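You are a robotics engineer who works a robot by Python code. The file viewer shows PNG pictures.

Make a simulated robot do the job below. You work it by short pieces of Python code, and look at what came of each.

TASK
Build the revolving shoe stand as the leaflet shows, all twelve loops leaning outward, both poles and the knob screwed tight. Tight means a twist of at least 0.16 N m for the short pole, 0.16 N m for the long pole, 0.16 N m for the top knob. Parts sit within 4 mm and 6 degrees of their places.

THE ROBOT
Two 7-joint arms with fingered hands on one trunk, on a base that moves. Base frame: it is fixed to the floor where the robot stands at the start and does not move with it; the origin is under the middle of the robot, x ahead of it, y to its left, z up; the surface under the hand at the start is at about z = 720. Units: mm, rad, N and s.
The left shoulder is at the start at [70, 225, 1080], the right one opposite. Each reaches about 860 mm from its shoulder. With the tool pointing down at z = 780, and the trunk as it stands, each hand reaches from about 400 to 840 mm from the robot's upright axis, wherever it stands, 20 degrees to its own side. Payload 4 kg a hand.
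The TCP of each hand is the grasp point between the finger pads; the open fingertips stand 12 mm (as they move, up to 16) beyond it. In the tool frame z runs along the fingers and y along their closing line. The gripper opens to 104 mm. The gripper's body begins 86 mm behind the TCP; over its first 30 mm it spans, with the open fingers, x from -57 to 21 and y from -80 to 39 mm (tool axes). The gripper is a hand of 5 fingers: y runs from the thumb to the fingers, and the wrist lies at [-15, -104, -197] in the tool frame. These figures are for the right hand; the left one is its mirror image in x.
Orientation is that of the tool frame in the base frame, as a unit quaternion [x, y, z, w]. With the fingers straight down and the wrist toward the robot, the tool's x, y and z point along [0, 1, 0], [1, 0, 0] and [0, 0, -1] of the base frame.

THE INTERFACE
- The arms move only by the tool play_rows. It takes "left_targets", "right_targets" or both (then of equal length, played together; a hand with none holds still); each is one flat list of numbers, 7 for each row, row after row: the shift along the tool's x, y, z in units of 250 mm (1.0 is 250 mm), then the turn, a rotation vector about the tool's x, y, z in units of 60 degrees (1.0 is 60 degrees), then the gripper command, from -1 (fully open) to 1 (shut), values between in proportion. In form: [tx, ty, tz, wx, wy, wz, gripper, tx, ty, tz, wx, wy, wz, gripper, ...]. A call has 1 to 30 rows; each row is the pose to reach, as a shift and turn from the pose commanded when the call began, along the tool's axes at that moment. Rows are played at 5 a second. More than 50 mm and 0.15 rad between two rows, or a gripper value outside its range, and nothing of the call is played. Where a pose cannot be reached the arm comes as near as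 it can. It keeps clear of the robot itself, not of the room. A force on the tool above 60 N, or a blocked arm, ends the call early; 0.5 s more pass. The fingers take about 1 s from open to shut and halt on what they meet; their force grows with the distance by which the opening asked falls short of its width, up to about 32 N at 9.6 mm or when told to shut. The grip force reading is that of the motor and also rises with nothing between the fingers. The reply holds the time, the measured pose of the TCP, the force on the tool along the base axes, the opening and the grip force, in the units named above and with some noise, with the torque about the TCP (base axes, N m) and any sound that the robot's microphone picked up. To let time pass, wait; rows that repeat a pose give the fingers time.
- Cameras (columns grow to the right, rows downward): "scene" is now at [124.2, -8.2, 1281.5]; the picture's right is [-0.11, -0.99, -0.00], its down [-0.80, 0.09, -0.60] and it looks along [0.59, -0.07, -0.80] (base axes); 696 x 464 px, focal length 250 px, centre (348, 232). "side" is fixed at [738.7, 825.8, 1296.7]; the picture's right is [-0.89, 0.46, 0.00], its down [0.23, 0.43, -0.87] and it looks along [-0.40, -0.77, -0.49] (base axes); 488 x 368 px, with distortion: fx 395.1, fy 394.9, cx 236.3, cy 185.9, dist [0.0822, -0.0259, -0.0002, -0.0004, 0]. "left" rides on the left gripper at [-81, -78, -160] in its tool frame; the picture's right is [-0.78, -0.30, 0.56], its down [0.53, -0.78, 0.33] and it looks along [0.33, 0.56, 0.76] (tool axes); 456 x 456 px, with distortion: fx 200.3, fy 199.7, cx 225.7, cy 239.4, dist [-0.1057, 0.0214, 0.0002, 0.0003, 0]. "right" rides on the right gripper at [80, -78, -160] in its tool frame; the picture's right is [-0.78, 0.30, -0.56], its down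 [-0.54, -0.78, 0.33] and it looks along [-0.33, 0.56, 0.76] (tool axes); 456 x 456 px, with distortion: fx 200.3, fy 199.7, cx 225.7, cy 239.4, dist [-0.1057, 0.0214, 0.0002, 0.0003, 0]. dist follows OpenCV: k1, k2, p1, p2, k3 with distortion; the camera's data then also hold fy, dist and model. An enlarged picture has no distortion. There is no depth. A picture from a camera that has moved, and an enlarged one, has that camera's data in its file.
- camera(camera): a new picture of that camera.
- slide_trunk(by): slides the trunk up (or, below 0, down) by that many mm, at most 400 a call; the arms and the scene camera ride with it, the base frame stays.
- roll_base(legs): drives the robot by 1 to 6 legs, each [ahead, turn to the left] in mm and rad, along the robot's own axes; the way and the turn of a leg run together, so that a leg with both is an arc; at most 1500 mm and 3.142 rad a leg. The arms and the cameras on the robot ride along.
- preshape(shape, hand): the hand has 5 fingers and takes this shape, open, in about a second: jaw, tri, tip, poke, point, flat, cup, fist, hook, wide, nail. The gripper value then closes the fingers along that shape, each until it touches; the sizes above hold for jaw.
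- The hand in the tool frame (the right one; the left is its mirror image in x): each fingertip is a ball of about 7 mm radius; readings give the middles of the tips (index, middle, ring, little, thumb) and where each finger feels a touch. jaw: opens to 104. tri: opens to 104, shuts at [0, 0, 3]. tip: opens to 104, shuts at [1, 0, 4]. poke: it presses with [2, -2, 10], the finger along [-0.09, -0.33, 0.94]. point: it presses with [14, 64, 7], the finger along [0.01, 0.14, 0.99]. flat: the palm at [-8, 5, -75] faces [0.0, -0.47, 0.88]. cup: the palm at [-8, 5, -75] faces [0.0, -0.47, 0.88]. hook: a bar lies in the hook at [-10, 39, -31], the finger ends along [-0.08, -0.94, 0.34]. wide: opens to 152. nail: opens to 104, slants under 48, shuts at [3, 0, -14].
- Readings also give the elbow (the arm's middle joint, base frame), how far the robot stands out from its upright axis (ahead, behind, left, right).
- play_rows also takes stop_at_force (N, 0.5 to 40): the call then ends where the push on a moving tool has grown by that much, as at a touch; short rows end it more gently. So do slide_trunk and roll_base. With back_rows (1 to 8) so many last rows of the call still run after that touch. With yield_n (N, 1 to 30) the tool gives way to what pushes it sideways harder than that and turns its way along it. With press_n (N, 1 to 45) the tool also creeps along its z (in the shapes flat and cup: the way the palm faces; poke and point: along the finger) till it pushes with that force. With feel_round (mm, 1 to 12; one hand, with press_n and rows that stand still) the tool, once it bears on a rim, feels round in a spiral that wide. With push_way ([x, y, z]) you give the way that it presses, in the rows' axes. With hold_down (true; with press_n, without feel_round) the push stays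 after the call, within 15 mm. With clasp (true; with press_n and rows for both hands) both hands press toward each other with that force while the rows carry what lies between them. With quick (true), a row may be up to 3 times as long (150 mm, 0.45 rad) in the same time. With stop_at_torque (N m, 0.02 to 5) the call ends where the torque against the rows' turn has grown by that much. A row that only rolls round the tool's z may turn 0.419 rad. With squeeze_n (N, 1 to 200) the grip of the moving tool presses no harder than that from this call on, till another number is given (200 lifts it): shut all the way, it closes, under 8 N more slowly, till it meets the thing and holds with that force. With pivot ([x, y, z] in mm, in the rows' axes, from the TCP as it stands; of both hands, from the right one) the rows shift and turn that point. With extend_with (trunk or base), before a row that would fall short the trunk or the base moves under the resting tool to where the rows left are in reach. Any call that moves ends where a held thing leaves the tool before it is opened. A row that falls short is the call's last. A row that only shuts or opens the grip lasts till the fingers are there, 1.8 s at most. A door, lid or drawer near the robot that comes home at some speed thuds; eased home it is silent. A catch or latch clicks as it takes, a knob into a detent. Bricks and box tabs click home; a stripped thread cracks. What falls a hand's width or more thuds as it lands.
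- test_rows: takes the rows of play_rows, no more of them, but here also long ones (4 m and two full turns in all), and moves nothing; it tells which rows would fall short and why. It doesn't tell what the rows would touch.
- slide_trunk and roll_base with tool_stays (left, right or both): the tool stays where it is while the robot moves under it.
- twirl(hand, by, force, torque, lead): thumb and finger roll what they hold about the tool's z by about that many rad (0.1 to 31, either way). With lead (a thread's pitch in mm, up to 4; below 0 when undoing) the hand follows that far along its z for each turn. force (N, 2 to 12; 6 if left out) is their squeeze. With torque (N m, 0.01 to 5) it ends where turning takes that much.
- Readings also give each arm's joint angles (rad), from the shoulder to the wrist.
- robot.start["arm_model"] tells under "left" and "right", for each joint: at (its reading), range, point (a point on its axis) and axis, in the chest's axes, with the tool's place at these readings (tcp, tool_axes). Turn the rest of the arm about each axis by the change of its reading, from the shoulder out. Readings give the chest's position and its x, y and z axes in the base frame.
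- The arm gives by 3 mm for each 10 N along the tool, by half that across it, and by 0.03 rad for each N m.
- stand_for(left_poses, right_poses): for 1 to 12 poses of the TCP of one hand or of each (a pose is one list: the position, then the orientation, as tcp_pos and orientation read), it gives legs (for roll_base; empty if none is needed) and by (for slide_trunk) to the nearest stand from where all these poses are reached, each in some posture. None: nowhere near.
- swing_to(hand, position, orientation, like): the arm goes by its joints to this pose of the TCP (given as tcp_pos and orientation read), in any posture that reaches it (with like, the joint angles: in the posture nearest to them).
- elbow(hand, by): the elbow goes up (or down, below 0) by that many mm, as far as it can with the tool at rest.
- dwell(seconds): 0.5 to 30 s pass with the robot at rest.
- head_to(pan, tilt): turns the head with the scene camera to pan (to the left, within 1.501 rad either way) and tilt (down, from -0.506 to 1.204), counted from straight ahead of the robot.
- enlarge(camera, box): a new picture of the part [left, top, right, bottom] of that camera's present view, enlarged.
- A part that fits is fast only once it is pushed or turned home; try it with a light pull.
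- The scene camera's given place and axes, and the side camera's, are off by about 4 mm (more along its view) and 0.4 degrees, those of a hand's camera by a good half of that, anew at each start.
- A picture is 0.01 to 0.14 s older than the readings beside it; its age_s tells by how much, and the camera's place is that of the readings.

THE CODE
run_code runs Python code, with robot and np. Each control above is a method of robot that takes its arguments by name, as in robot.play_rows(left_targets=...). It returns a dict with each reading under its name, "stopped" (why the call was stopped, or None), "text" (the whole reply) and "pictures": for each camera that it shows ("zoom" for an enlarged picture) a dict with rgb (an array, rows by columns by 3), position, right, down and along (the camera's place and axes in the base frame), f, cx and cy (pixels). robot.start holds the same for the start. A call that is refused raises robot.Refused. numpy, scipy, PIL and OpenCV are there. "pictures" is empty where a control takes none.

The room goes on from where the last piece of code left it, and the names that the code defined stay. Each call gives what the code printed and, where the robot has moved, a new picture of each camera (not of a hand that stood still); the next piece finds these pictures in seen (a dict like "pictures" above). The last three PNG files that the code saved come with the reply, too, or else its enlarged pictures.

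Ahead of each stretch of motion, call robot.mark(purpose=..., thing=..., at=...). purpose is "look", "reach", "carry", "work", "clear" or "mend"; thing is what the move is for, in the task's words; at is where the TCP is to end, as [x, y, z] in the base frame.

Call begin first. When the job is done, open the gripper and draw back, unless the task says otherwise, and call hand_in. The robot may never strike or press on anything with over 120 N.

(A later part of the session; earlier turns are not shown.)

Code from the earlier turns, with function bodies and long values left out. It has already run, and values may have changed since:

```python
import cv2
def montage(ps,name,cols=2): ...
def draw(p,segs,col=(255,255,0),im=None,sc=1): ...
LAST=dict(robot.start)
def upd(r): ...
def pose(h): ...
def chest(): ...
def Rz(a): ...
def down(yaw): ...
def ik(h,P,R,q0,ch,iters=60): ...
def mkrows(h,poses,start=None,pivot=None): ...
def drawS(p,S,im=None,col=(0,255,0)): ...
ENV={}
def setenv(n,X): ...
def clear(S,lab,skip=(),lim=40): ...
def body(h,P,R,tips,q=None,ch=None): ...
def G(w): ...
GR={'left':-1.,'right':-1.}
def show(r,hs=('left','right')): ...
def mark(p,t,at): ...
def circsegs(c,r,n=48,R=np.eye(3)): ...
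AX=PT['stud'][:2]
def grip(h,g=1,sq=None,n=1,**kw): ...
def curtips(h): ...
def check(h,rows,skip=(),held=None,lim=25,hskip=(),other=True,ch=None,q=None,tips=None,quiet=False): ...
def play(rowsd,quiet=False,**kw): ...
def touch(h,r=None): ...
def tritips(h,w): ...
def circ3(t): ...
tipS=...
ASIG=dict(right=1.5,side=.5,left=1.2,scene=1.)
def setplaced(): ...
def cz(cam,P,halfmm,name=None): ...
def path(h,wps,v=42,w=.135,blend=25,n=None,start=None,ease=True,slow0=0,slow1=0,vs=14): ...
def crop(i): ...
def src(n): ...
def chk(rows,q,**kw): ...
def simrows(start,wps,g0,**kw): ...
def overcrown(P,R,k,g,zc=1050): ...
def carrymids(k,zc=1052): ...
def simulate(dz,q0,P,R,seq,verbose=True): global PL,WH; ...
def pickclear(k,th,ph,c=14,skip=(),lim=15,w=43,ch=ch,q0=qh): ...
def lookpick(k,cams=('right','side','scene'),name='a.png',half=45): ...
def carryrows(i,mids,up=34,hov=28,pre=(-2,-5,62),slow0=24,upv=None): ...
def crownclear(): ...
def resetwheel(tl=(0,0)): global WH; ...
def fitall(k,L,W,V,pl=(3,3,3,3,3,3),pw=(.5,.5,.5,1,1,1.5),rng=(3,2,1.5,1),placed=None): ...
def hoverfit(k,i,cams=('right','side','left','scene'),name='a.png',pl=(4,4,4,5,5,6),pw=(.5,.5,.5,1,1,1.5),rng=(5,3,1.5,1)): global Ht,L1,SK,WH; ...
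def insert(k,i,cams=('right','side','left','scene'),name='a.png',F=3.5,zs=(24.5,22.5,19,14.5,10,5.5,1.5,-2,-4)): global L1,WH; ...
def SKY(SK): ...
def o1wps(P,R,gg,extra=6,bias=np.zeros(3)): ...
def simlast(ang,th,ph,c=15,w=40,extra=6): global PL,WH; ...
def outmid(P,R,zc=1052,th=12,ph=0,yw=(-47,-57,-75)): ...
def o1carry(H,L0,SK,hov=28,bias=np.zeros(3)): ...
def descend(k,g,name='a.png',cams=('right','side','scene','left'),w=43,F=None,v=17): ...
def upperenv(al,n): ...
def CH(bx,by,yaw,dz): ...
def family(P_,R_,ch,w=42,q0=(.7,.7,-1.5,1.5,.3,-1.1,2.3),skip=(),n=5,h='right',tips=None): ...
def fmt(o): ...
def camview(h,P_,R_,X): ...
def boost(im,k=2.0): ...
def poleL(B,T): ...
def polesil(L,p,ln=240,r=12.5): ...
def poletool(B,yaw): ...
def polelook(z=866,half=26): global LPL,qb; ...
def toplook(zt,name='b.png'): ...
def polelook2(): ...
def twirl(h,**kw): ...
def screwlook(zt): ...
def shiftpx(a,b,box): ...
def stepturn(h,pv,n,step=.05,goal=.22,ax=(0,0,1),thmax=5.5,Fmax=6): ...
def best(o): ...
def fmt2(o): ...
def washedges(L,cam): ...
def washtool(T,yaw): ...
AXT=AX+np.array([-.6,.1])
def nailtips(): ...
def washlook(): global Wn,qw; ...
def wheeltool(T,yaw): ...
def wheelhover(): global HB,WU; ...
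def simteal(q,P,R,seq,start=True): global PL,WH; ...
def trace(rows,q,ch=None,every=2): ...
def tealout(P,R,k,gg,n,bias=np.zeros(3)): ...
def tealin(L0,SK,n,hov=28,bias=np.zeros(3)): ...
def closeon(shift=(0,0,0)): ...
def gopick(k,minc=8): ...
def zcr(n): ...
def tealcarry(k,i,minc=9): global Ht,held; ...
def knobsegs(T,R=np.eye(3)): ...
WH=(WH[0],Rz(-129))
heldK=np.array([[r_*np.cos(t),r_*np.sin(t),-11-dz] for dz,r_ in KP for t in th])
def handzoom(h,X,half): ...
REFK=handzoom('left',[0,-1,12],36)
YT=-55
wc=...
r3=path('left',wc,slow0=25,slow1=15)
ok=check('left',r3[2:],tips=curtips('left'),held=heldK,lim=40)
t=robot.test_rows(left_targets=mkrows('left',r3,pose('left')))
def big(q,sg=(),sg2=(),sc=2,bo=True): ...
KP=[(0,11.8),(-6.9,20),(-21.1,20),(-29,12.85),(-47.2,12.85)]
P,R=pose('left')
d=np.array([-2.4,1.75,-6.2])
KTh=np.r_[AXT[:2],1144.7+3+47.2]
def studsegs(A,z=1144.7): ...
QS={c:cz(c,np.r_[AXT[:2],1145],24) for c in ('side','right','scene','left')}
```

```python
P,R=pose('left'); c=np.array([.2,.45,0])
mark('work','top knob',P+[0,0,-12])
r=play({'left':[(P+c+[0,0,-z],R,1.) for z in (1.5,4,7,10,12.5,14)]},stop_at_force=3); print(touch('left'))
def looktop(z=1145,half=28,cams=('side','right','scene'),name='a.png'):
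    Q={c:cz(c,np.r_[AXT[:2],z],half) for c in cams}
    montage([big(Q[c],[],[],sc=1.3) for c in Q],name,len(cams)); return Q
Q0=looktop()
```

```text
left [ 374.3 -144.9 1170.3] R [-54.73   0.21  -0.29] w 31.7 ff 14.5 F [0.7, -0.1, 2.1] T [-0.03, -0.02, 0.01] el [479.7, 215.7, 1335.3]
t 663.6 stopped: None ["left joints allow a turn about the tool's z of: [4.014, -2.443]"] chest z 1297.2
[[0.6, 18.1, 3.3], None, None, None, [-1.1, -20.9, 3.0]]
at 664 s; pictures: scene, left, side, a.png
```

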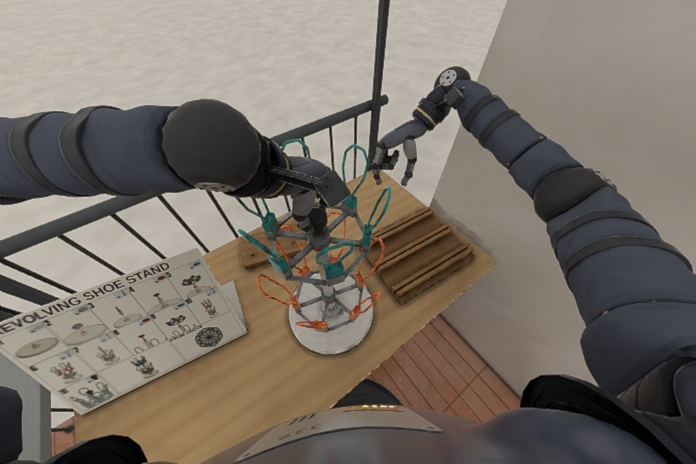

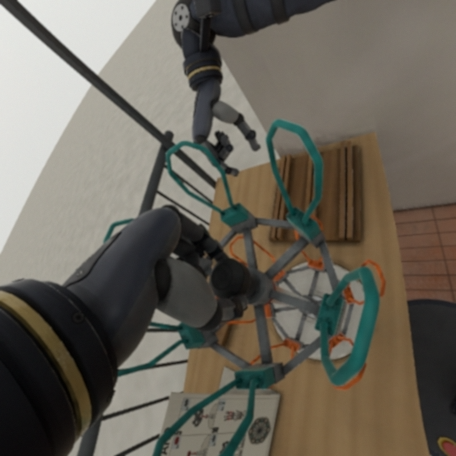

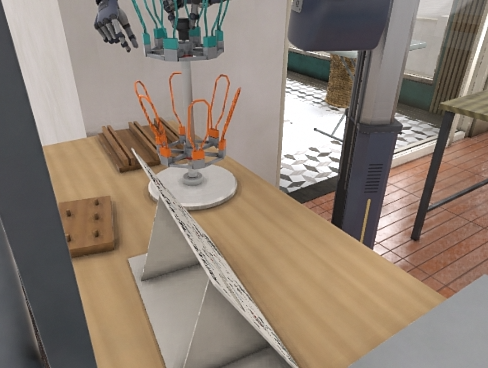

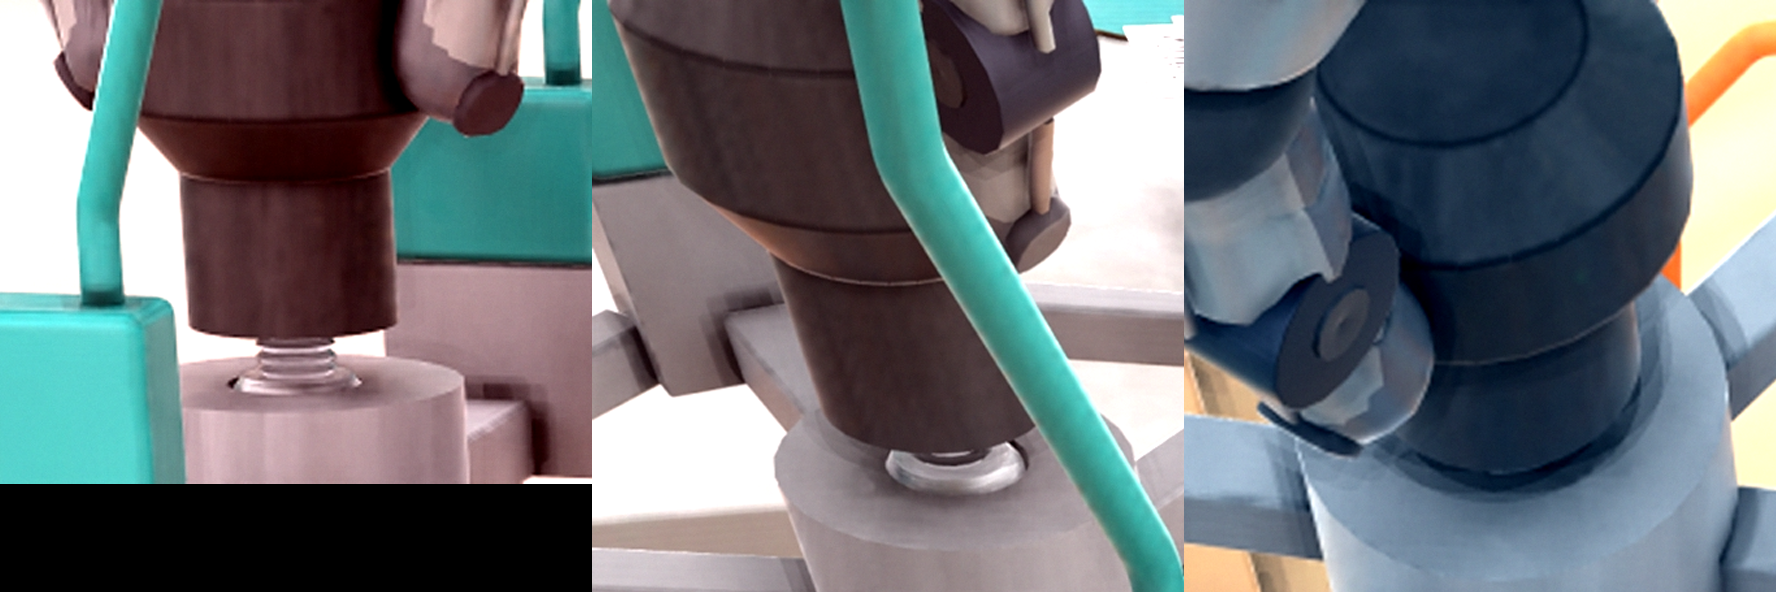

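```python
r=twirl('left',by=9,force=6,torque=.08,lead=1.75); print(r['text'][-700:])
Q1=looktop()
```

```text
left [ 374.7 -144.8 1166.2] R [-54.73   0.32  -0.26] w 41.1 ff 0.0 F [-0.1, -0.1, -0.3] T [-0.01, 0.01, 0.05] el [482.4, 216.6, 1334.1]
t 697.7 stopped: None ['fingers rolled: 8.988', 'strokes: 17'] chest z 1297.1
None [[ -0.4  27.5   3.6]
 [  1.2 -30.9   2.7]]
073, -0.232]
right_contact_force: [-0.3, -0.8, -0.7]
right_wrist_torque: [-0.01, -0.03, 0.01]
right_width: 43.9
right_finger_force: 0.0
right_shape: tip
right_fingertips: [[0.2, 29.0, 3.8], [-8.7, -3.0, -48.1], [-25.5, -6.3, -54.8], [-36.5, -7.8, -62.7], [0.0, -30.2, 2.9]]
right_joint angles: [1.255, 0.527, -1.028, 1.009, 1.93, -1.677, -0.724]
right_elbow: [172.1, -485.5, 1217.0]
trunk travel left (down, up): [-790.0, 150.0]
robot x, y, heading: [-1.1, 2.7, -0.414]
stands out: [702.0, 270.0, 459.0, 453.0]
chest position: [0.7, -0.1, 1297.1]
chest axes: [[0.9151, -0.4031, -0.0002], [0.4031, 0.9151, 0.0], [0.0001, -0.0001, 1.0]]
head pan, tilt: [-0.112, 0.934]
fingers rolled: 8.988
strokes: 17
at 698 s; pictures: scene, left, side, a.png
```

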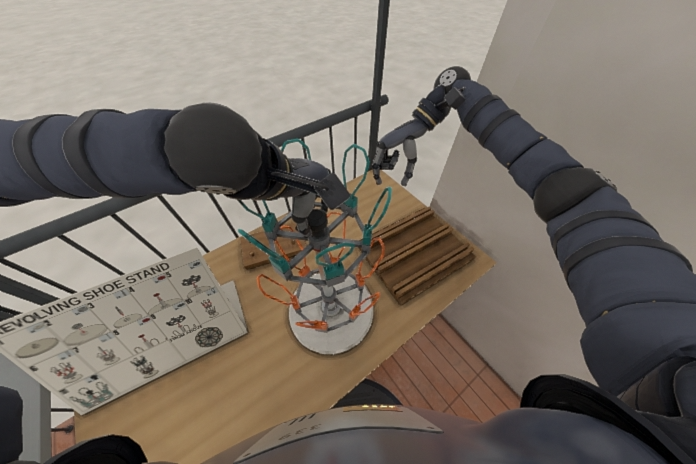

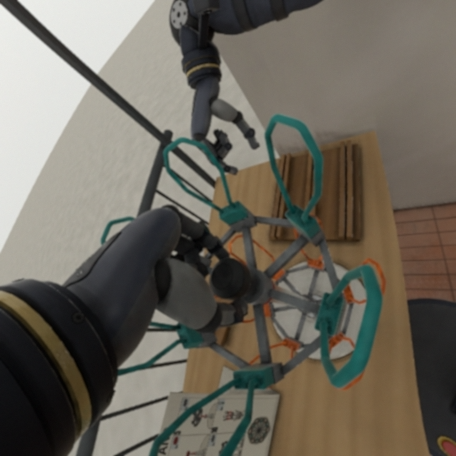

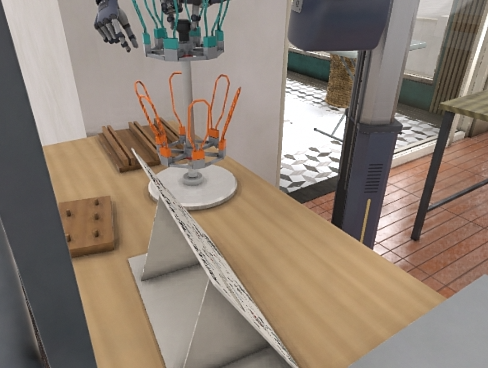

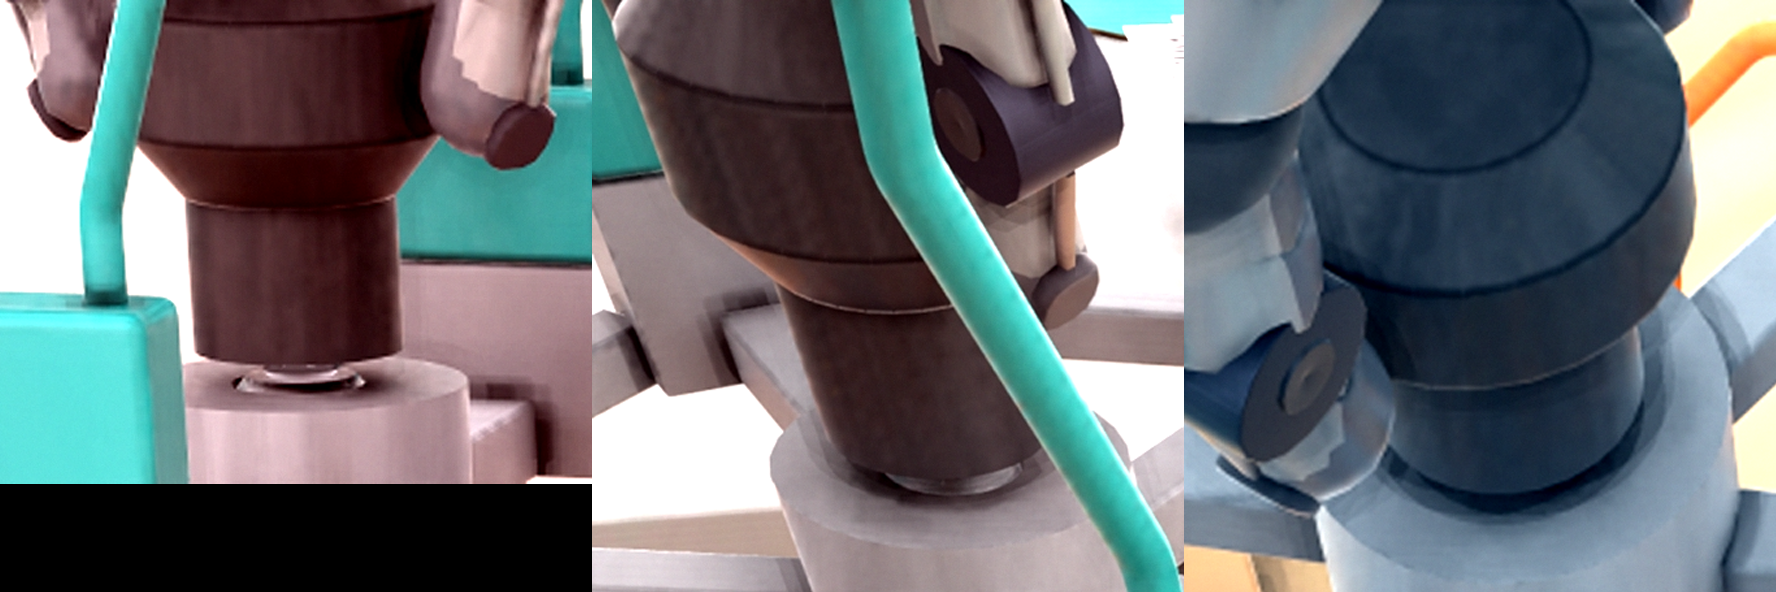

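```python
r=twirl('left',by=8.5,force=6,torque=.08,lead=1.9); print(r['text'][-120:])
Q2=looktop()
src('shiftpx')
```

```text
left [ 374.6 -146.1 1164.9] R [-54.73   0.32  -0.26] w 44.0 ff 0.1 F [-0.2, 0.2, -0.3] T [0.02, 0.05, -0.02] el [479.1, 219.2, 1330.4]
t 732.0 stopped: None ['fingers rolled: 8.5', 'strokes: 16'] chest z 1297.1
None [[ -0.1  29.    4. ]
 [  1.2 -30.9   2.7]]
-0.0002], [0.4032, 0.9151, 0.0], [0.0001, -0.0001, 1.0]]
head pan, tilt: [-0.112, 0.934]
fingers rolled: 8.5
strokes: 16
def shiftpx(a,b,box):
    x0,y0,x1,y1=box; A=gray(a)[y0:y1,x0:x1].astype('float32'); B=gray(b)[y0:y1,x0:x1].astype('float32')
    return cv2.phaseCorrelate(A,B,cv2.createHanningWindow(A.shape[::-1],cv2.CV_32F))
at 732 s; pictures: scene, side, a.png
```

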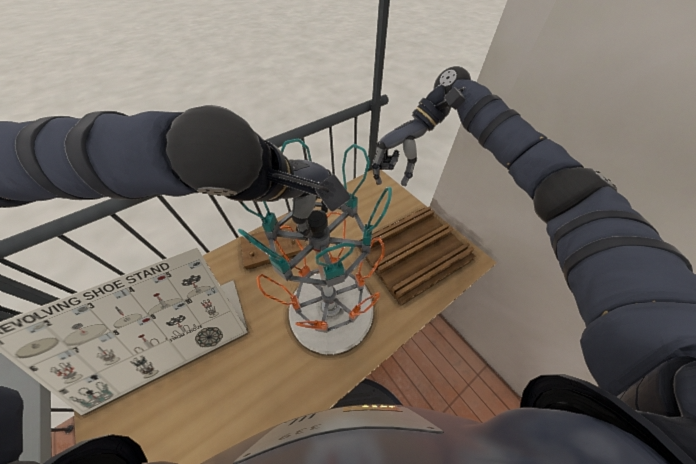

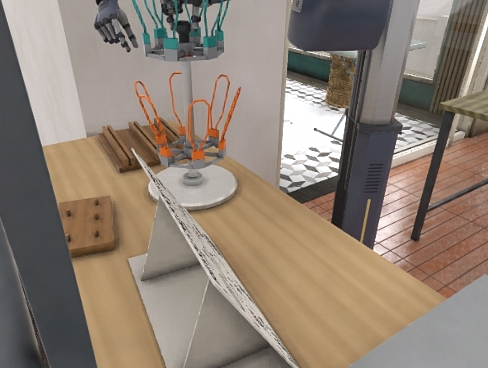

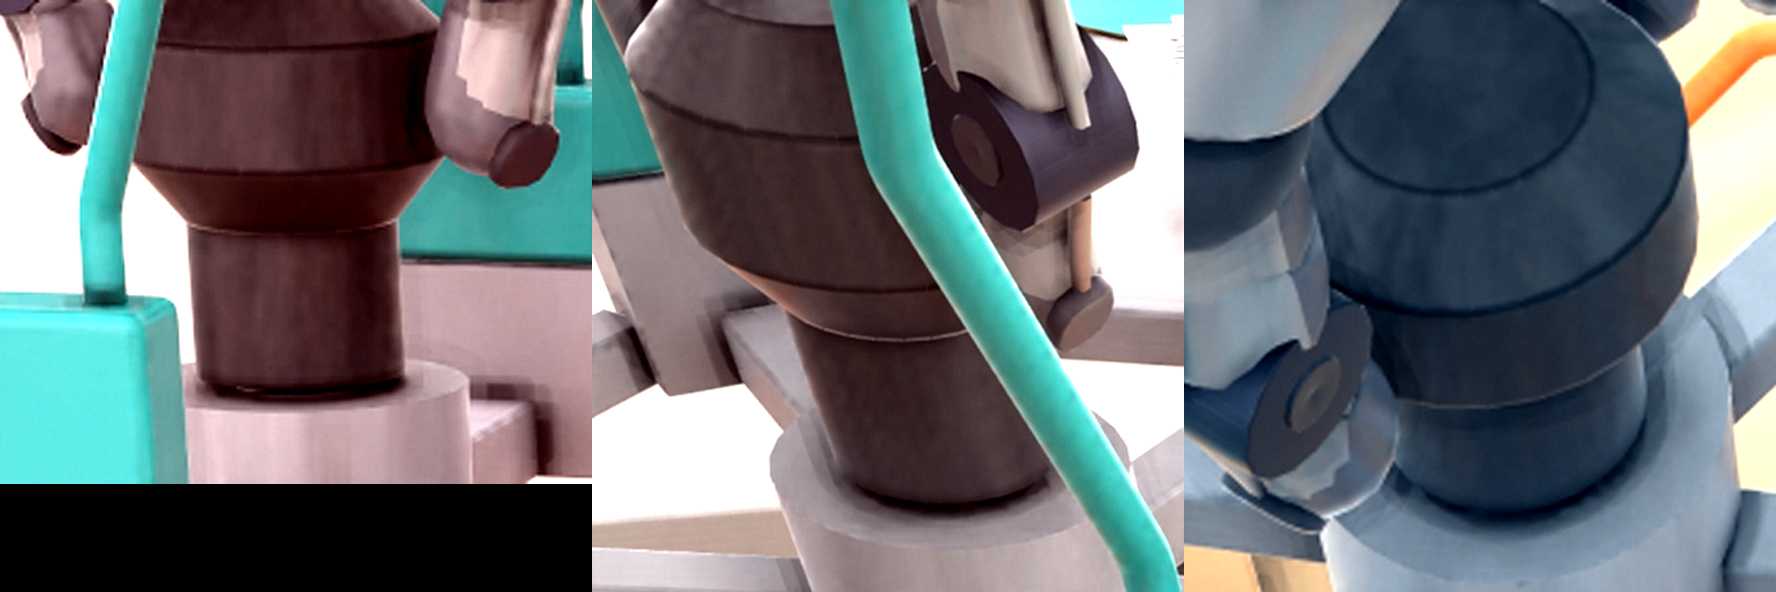

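```python
r=twirl('left',by=2.1,force=8,torque=.1,lead=1.9); print(r['text'][-220:])
Q3=looktop()
for c,box in (('side',(160,20,320,200)),('right',(60,20,170,280))):
    print(c,shiftpx(Q2[c],Q3[c],box) if False else '')
try:
    print(shiftpx(Q1['side'],Q2['side'],(170,20,320,210)),shiftpx(Q2['side'],Q3['side'],(170,20,320,210)))
except Exception as e:
    print(e); print(shiftpx(Q1['side']['rgb'],Q2['side']['rgb'],(170,20,320,210)),shiftpx(Q2['side']['rgb'],Q3['side']['rgb'],(170,20,320,210)))
```

```text
left [ 374.2 -145.7 1164.4] R [-54.73   0.32  -0.26] w 38.4 ff 0.0 F [0.3, 0.7, 0.1] T [-0.02, 0.0, 0.0] el [480.1, 216.5, 1333.2]
t 737.3 stopped: the twist at the wrist rose to the torque asked for ['fingers rolled: 0.524', 'strokes: 1', 'stopped: the twist at the wrist rose to the torque asked for'] chest z 1297.1
None [[ -7.   26.7   4.3]
 [  7.2 -29.3   4.2]]
.1]
chest axes: [[0.9152, -0.4031, -0.0001], [0.4031, 0.9152, 0.0001], [0.0001, -0.0001, 1.0]]
head pan, tilt: [-0.112, 0.934]
fingers rolled: 0.524
strokes: 1
stopped: the twist at the wrist rose to the torque asked for
side 
right 
((-0.1257472388597165, 18.90198802713732), 0.3319274195035299) ((0.02719223722694153, 0.11931643521297985), 0.5173604615529378)
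at 737 s; pictures: scene, left, side, a.png
```

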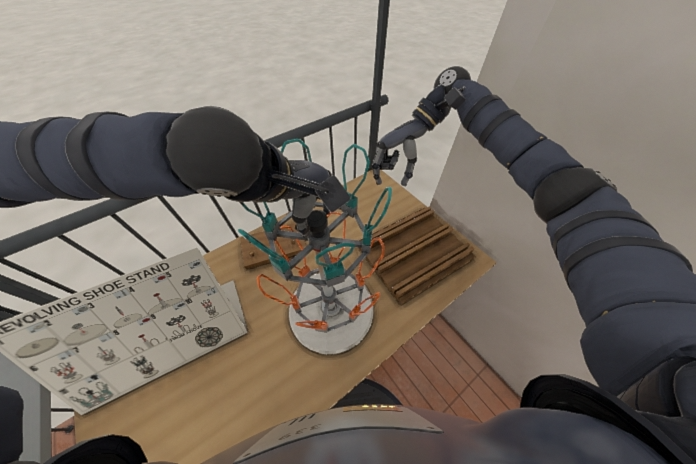

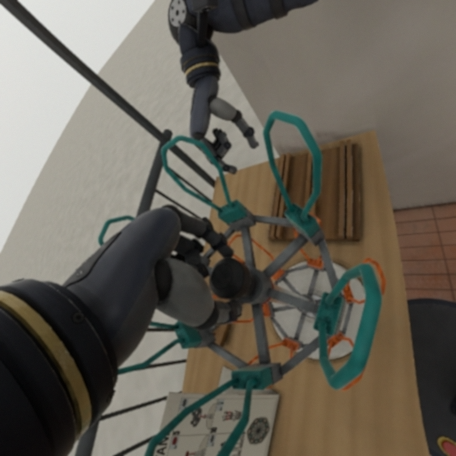

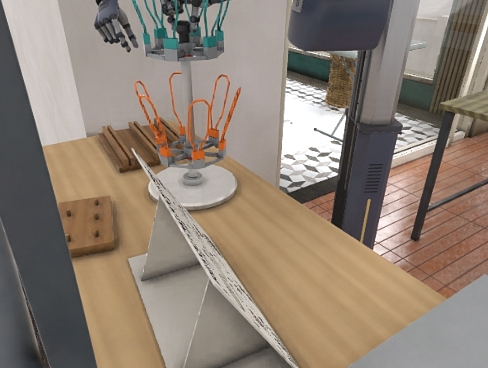

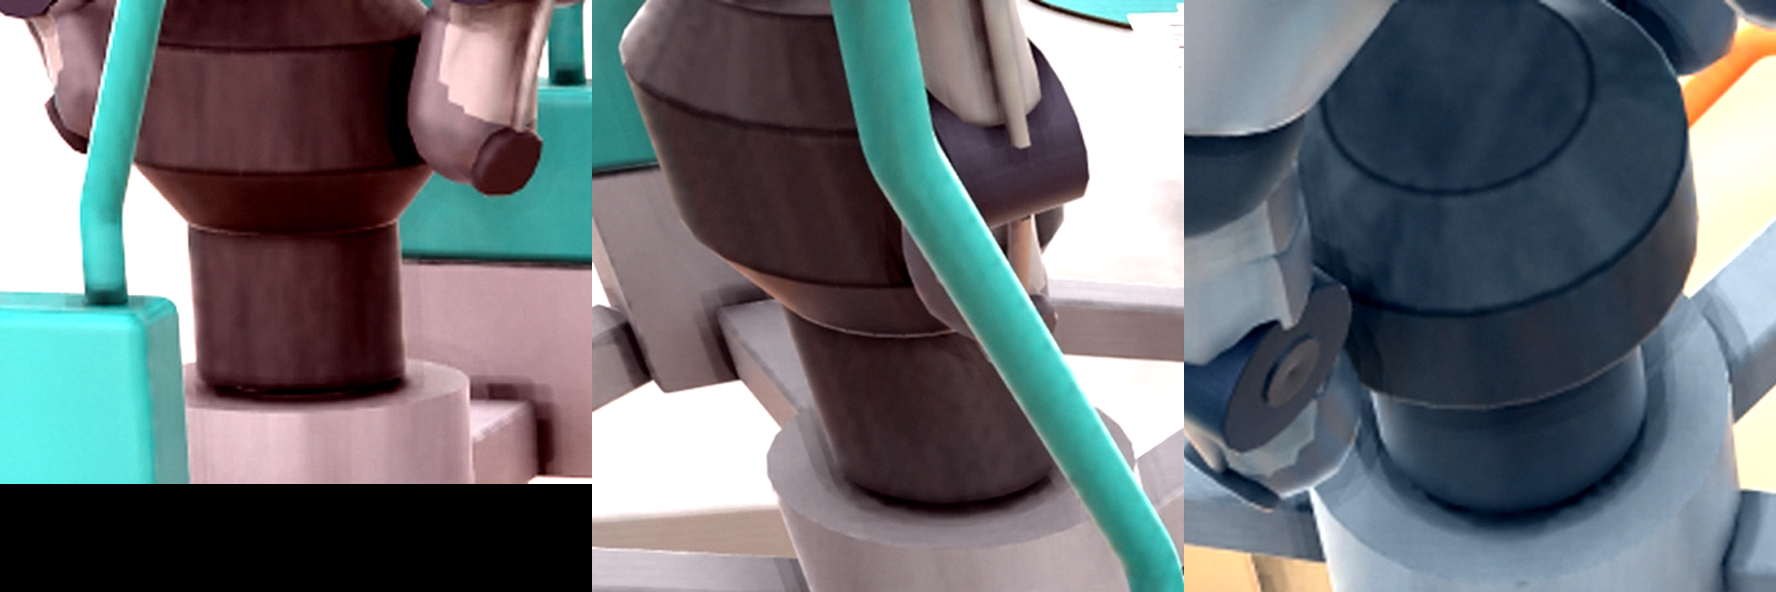

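```python
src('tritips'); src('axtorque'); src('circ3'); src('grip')
P,R=pose('left')
for a in (0,-15,-30,-45):
    q=ik('left',P,Rz(a)@R,np.array(LAST['left_joint angles']),chest())[0]
    print(a,q,clear(*body('left',P,Rz(a)@R,tritips('left',104 if a==0 else 40),q),lim=40))
print(tritips('left',40))
```

```text
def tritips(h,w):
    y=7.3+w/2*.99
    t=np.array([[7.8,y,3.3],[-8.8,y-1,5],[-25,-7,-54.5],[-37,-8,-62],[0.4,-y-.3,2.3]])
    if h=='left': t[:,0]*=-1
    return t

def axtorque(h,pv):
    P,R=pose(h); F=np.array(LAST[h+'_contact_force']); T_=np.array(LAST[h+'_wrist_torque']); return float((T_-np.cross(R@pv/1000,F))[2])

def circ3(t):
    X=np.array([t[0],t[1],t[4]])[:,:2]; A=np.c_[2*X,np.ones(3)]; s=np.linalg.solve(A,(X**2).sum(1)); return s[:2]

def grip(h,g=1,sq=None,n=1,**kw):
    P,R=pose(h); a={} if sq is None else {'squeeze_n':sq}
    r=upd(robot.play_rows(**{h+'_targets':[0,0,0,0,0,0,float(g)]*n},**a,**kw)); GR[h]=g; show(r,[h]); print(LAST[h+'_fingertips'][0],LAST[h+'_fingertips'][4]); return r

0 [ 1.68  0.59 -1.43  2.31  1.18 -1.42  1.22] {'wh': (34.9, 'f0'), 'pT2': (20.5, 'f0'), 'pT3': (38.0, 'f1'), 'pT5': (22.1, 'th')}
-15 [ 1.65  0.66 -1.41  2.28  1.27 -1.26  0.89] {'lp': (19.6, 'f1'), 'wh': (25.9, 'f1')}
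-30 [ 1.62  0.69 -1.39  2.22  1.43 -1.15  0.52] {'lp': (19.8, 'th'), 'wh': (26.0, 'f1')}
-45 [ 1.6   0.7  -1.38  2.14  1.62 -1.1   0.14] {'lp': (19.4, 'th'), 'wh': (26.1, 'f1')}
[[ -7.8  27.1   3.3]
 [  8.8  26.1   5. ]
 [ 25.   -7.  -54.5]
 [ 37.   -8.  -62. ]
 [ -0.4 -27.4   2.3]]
at 737 s; pictures: none, as the robot has not moved
```

```python
mark('work','top knob',pose('left')[0])
r=upd(robot.preshape(shape='tri',hand='left')); GR['left']=-1.
r=grip('left',1.,18,2); print(touch('left'),LAST['left_fingertips'],circ3(np.array(LAST['left_fingertips'])))
Q4=looktop()
BASE0=cz('side',np.r_[AX[:2],760],130)
```

```text
left [ 374.9 -143.8 1165. ] R [-54.73   0.21  -0.29] w 46.4 ff 17.9 F [-0.6, 1.6, 0.2] T [-0.05, -0.04, -0.03] el [479.9, 220.6, 1330.8]
t 742.1 stopped: None ["left joints allow a turn about the tool's z of: [4.014, -2.443]"] chest z 1297.1
[-7.8, 37.8, 6.1] [-1.2, -25.2, 2.2]
[None, [6.4, 19.1, 3.3], None, None, [0.1, -20.1, 2.7]] [[-7.8, 37.8, 6.1], [9.2, 22.1, 4.0], [25.0, -7.0, -64.7], [35.9, -6.7, -69.0], [-1.2, -25.2, 2.2]] [-22.92   4.37]
at 742 s; pictures: scene, left, side, a.png
```

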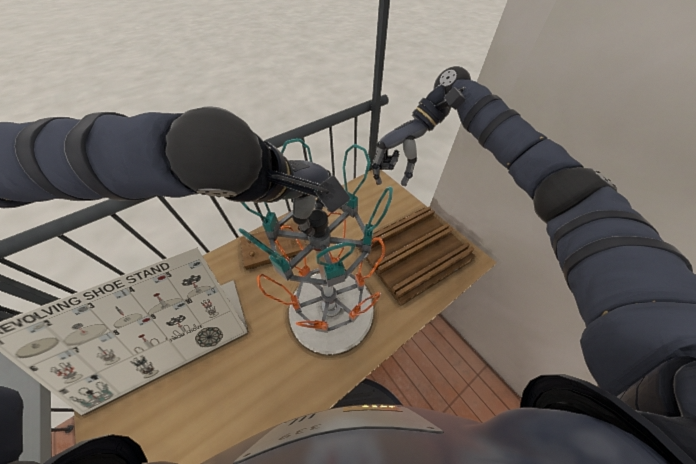

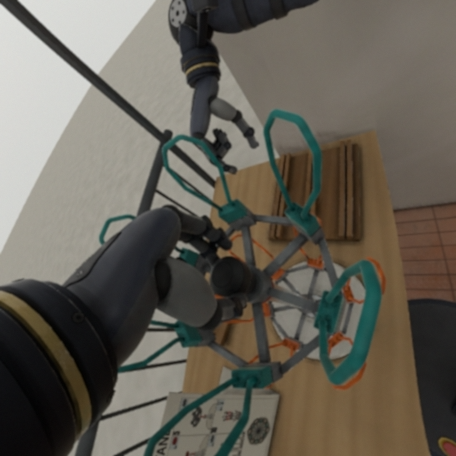

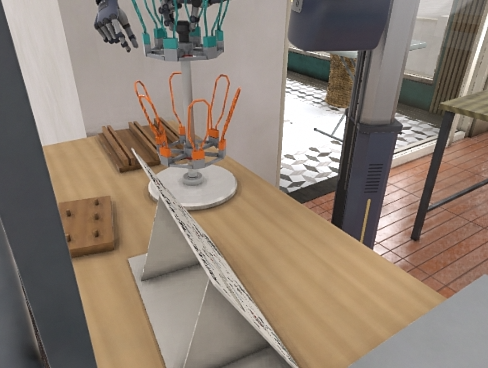

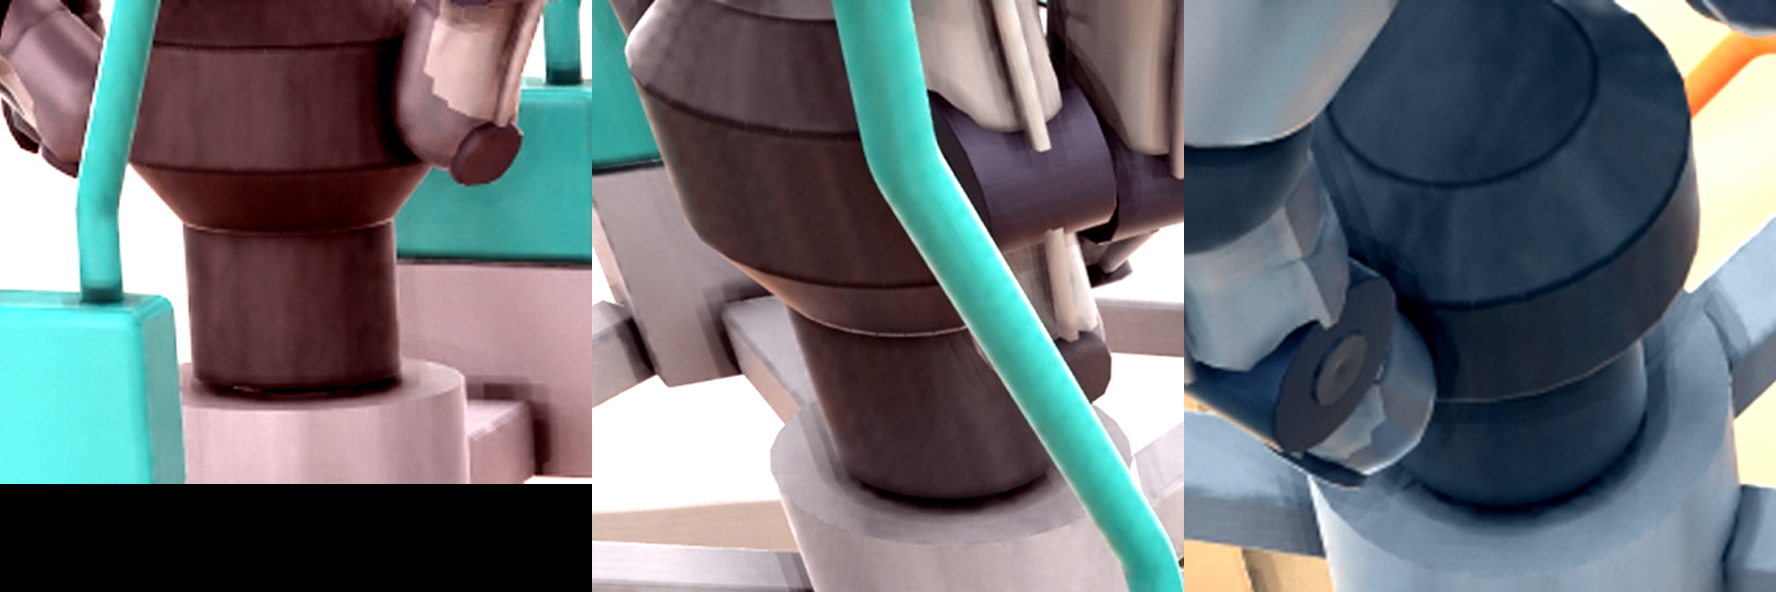

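```python
P,R=pose('left'); X=P+R@np.array([0,25,-20])
qs=[cz(c,X,65) for c in ('left','side','right','scene')]
montage([crop(drawS(q,tipS('left'),q['rgb'].astype('uint8').copy())) for q in qs],'a.png',4)
print({k:v for k,v in LAST.items() if k.startswith('left')})
```

```text
{'left_tcp_pos': [374.9, -143.8, 1165.0], 'left_orientation': [0.953, 0.303, -0.003, -0.001], 'left_contact_force': [-0.6, 1.6, 0.2], 'left_wrist_torque': [-0.05, -0.04, -0.03], 'left_width': 46.4, 'left_finger_force': 17.9, 'left_shape': 'tri', 'left_fingertips': [[-7.8, 37.8, 6.1], [9.2, 22.1, 4.0], [25.0, -7.0, -64.7], [35.9, -6.7, -69.0], [-1.2, -25.2, 2.2]], 'left_joint angles': [1.681, 0.592, -1.428, 2.316, 1.178, -1.421, 1.222], 'left_elbow': [479.9, 220.6, 1330.8], "left joints allow a turn about the tool's z of": [4.014, -2.443], 'left_mean force': [0.04, 0.01, 0.19], 'left_touch': [None, [6.4, 19.1, 3.3], None, None, [0.1, -20.1, 2.7]]}
at 742 s; pictures: a.png
```

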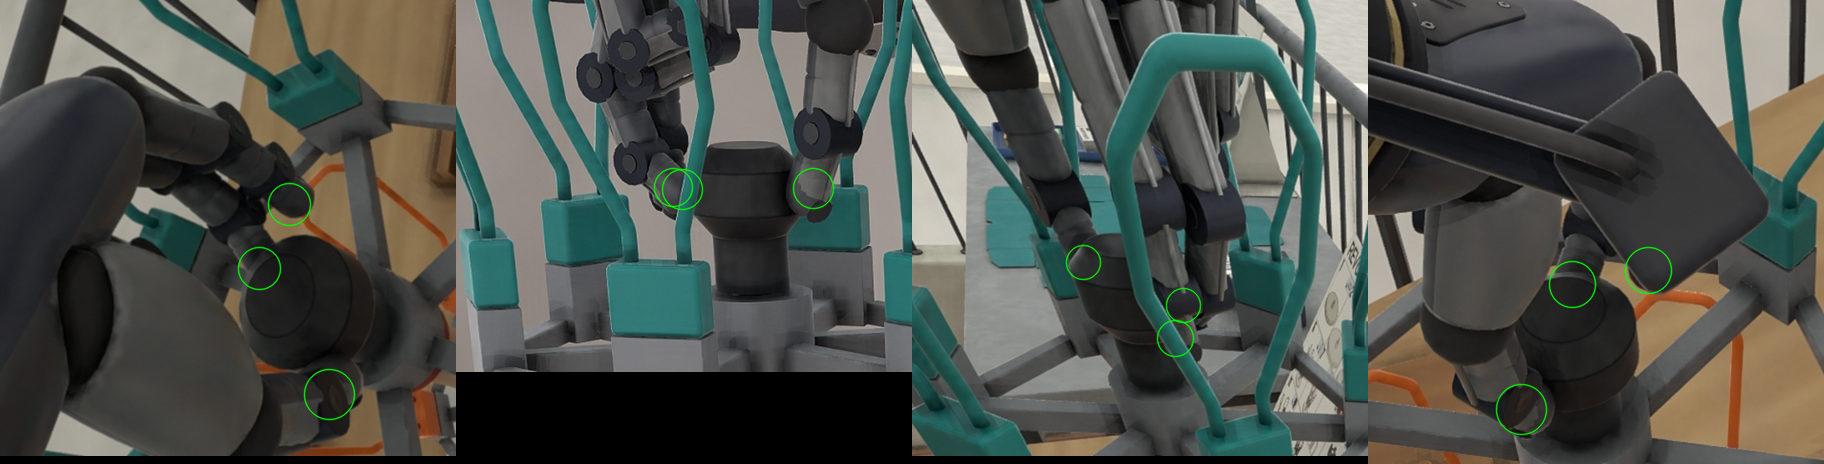

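```python
mark('mend','top knob',pose('left')[0])
r=upd(robot.play_rows(left_targets=[0,0,0,0,0,0,G(66)]+[0,0,0,0,0,0,1.]*2,squeeze_n=18)); GR['left']=1.; show(r,['left'])
print(touch('left'),LAST['left_fingertips'],circ3(np.array(LAST['left_fingertips'])))
```

```text
left [ 374.4 -145.4 1163.9] R [-54.73   0.36  -0.37] w 38.3 ff 0.1 F [0.8, -0.1, 0.7] T [0.05, 0.02, -0.03] el [479.9, 220.6, 1330.8]
t 745.2 stopped: None ["left joints allow a turn about the tool's z of: [4.014, -2.443]"] chest z 1297.1
None [[-9.1, 22.8, 4.0], [9.1, 23.8, 4.1], [24.7, -7.3, -55.2], [35.2, -9.6, -60.4], [-0.3, -30.0, 2.7]] [ 1.42 -2.58]
at 745 s; pictures: scene, left, side
```

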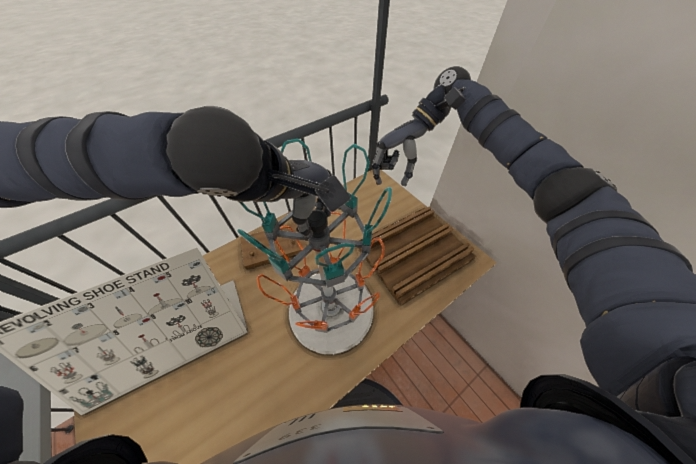

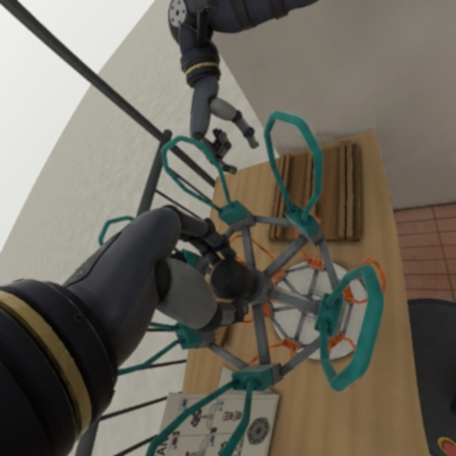

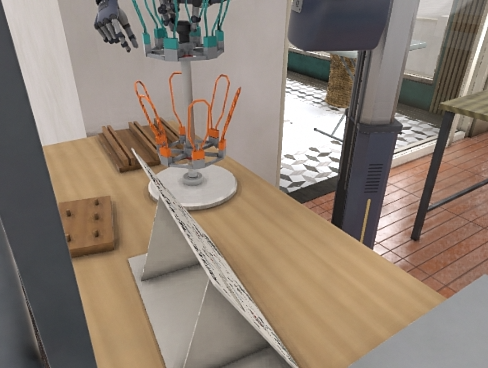

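```python
print(r['text'][:900])
mark('work','top knob',pose('left')[0])
r=grip('left',1.,18,2); print(touch('left'),LAST['left_fingertips'],circ3(np.array(LAST['left_fingertips'])))
```

```text
clock: 745.2
left_tcp_pos: [374.4, -145.4, 1163.9]
left_orientation: [0.953, 0.303, -0.004, -0.002]
left_contact_force: [0.8, -0.1, 0.7]
left_mean force: [-0.04, 0.31, 0.09]
left_wrist_torque: [0.05, 0.02, -0.03]
left_width: 38.3
left_finger_force: 0.1
left_shape: tri
left_fingertips: [[-9.1, 22.8, 4.0], [9.1, 23.8, 4.1], [24.7, -7.3, -55.2], [35.2, -9.6, -60.4], [-0.3, -30.0, 2.7]]
left_joint angles: [1.681, 0.59, -1.428, 2.313, 1.18, -1.421, 1.22]
left_elbow: [479.9, 220.6, 1330.8]
right_tcp_pos: [450.1, -371.9, 1089.0]
right_orientation: [0.291, 0.925, 0.073, -0.233]
right_contact_force: [-0.1, 0.4, 0.9]
right_mean force: [-0.05, 0.02, -0.04]
right_wrist_torque: [-0.05, 0.01, 0.01]
right_width: 43.9
right_finger_force: 0.1
right_shape: tip
right_fingertips: [[0.2, 29.0, 3.8], [-8.7, -3.0, -48.1], [-25.5, -6.3, -54.8], [-36.5, -7.8, -62.7], [0.0, -30.2, 2.9]]
right_joint angles: [1.255
left [ 374.3 -145.4 1163.6] R [-54.73   0.47  -0.33] w 34.1 ff 12.3 F [-0.3, 0.2, 0.3] T [0.01, 0.03, 0.05] el [481.5, 219.3, 1330.1]
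t 746.1 stopped: None ["left joints allow a turn about the tool's z of: [4.014, -2.443]"] chest z 1297.1
[-7.8, 21.3, 3.8] [-0.1, -27.4, 3.2]
[[-6.4, 16.7, 4.1], [6.8, 17.2, 4.1], None, None, [0.4, -22.4, 3.0]] [[-7.8, 21.3, 3.8], [8.5, 21.6, 3.5], [25.1, -7.1, -59.2], [35.7, -7.9, -65.8], [-0.1, -27.4, 3.2]] [ 0.79 -2.3 ]
at 746 s; pictures: scene, left, side
```

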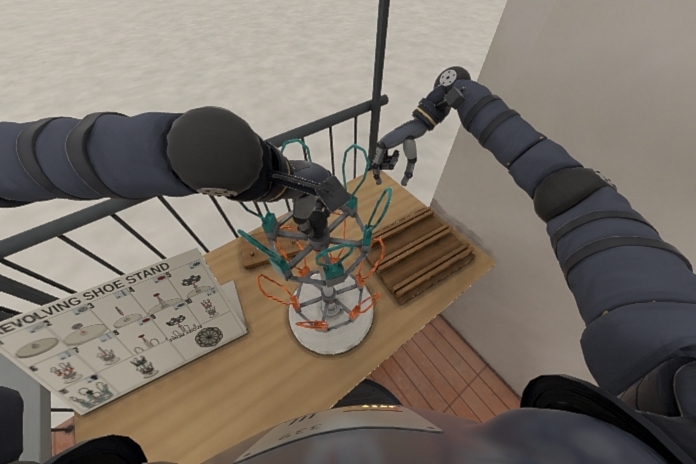

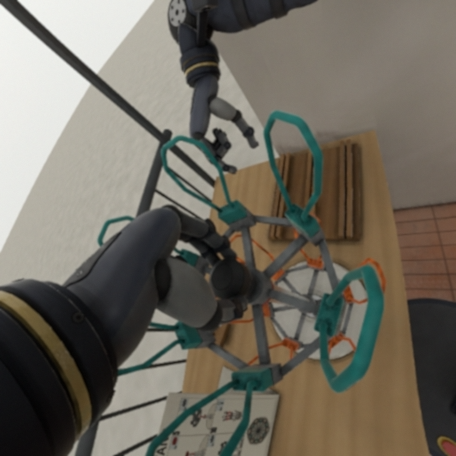

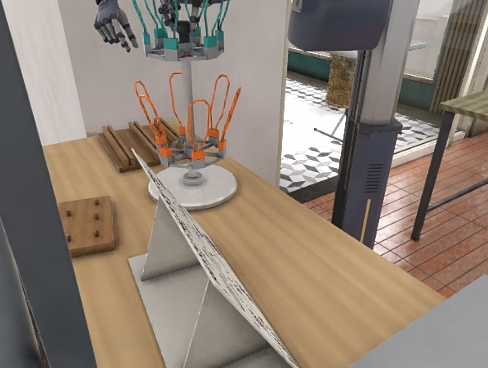

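```python
pvK=np.array([.5,-2.2,3.5])
r=stepturn('left',pvK,8,step=.06,goal=.24,Fmax=3.2)
Q5=looktop()
B1=cz('side',np.r_[AX[:2],760],130); print(shiftpx(BASE0,B1,(60,120,430,340)))
```

```text
0 t 747.0 yaw -57.7 tq 0.131 F [0.7, 0.0, 0.0] ff 17.8 idx [-9.2 20.3  3.8] mid [ 9.3 20.6  3.9] th [ -2.4 -27.    3.4]  []
1 t 747.7 yaw -61.3 tq 0.181 F [0.7, -0.4, 0.3] ff 18.1 idx [-9.2 20.3  3.8] mid [10.1 20.2  4.2] th [ -2.4 -27.    3.4]  []
2 t 748.8 yaw -64.8 tq 0.229 F [-0.1, -1.0, 1.0] ff 18.2 idx [-9.2 20.3  3.8] mid [ 9.4 21.5  3.9] th [ -2.4 -27.    3.4]  []
3 t 749.3 yaw -67.9 tq 0.22 F [0.4, -1.5, 0.5] ff 18.6 idx [-9.2 20.3  3.8] mid [ 9.4 21.5  3.9] th [ -0.8 -26.5   2.9]  []
4 t 749.9 yaw -71.6 tq 0.282 F [0.8, -1.3, 0.9] ff 18.4 idx [-9.2 20.3  3.8] mid [ 9.4 21.5  3.9] th [ -0.8 -26.5   2.9]  []
((0.49082810746509153, 0.5219606147832394), 0.9803066232186777)
at 750 s; pictures: scene, left, side, a.png
```

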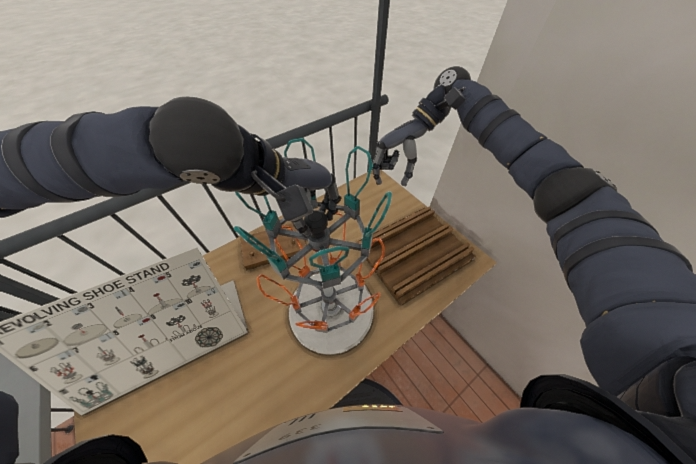

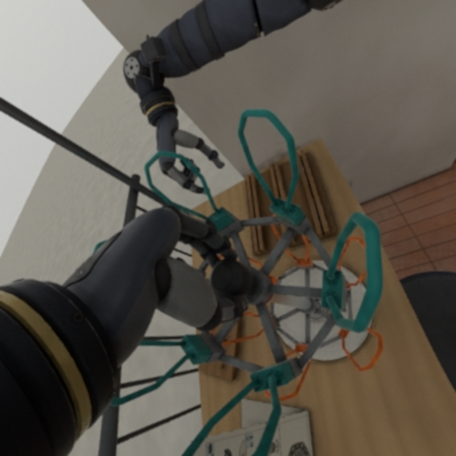

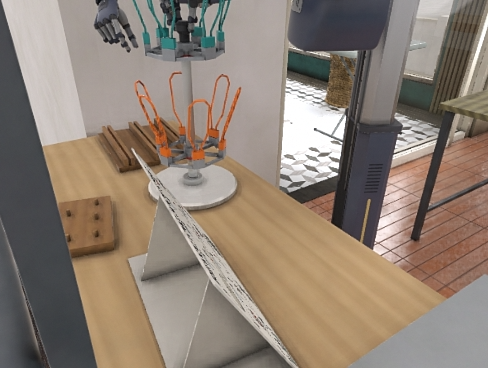

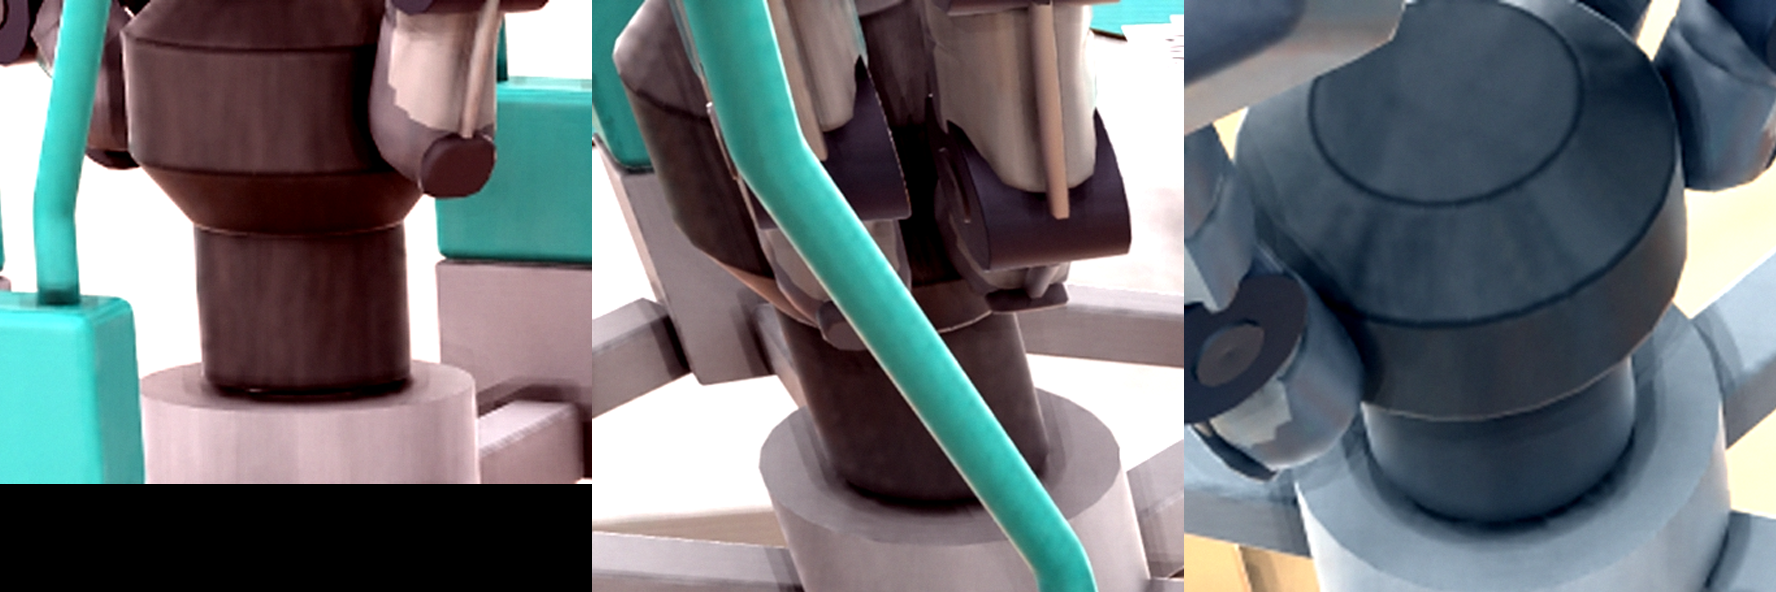

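```python
WH=(WH[0],Rz(-133.5)); setplaced()
P,R=pose('left')
setenv('knobtop',np.array([[AXT[0]+r_*np.cos(t),AXT[1]+r_*np.sin(t),1175.1+dz] for dz,r_ in KP for t in np.linspace(0,6.28,40)]))
wl=[(P+[0,0,60],R,G(66)),((385,-125,1305),down(-70),G(66)),((440,10,1300),down(-66),G(66)),((480,110,1230),down(-60),G(66))]
GR0=GR['left']; GR['left']=G(66); rows=path('left',wl,slow0=12); GR['left']=GR0
ok=check('left',rows,tips=tritips('left',66),lim=40)
t=robot.test_rows(left_targets=mkrows('left',rows,pose('left'))); print(t['text'][:200])
```

```text
left 13 rows; ik err 0.1 joint margin 0.24 j 4 q [ 1.63  1.53 -1.14  2.25  1.8  -1.31  0.14] elbow [ 317.77  467.01 1307.82] 
   {'lp': (33.1, 'f1', 0.0), 'wh': (34.8, 'f1', 0.0), 'pT2': (35.4, 'f0', 0.0), 'pT5': (39.2, 'th', 0.0), 'knobtop': (10.7, 'th', 0.0)}
every row is in reach
left fingertips at the last pose, as now bent (base frame): [[485.0, 87.0, 1227.0], [500.0, 96.0, 1227.0], [502.0, 126.0, 1296.0], [512.0, 133.0, 1302.0], [468.0, 133.0, 1228.0]]
at 750 s; pictures: scene, side
```

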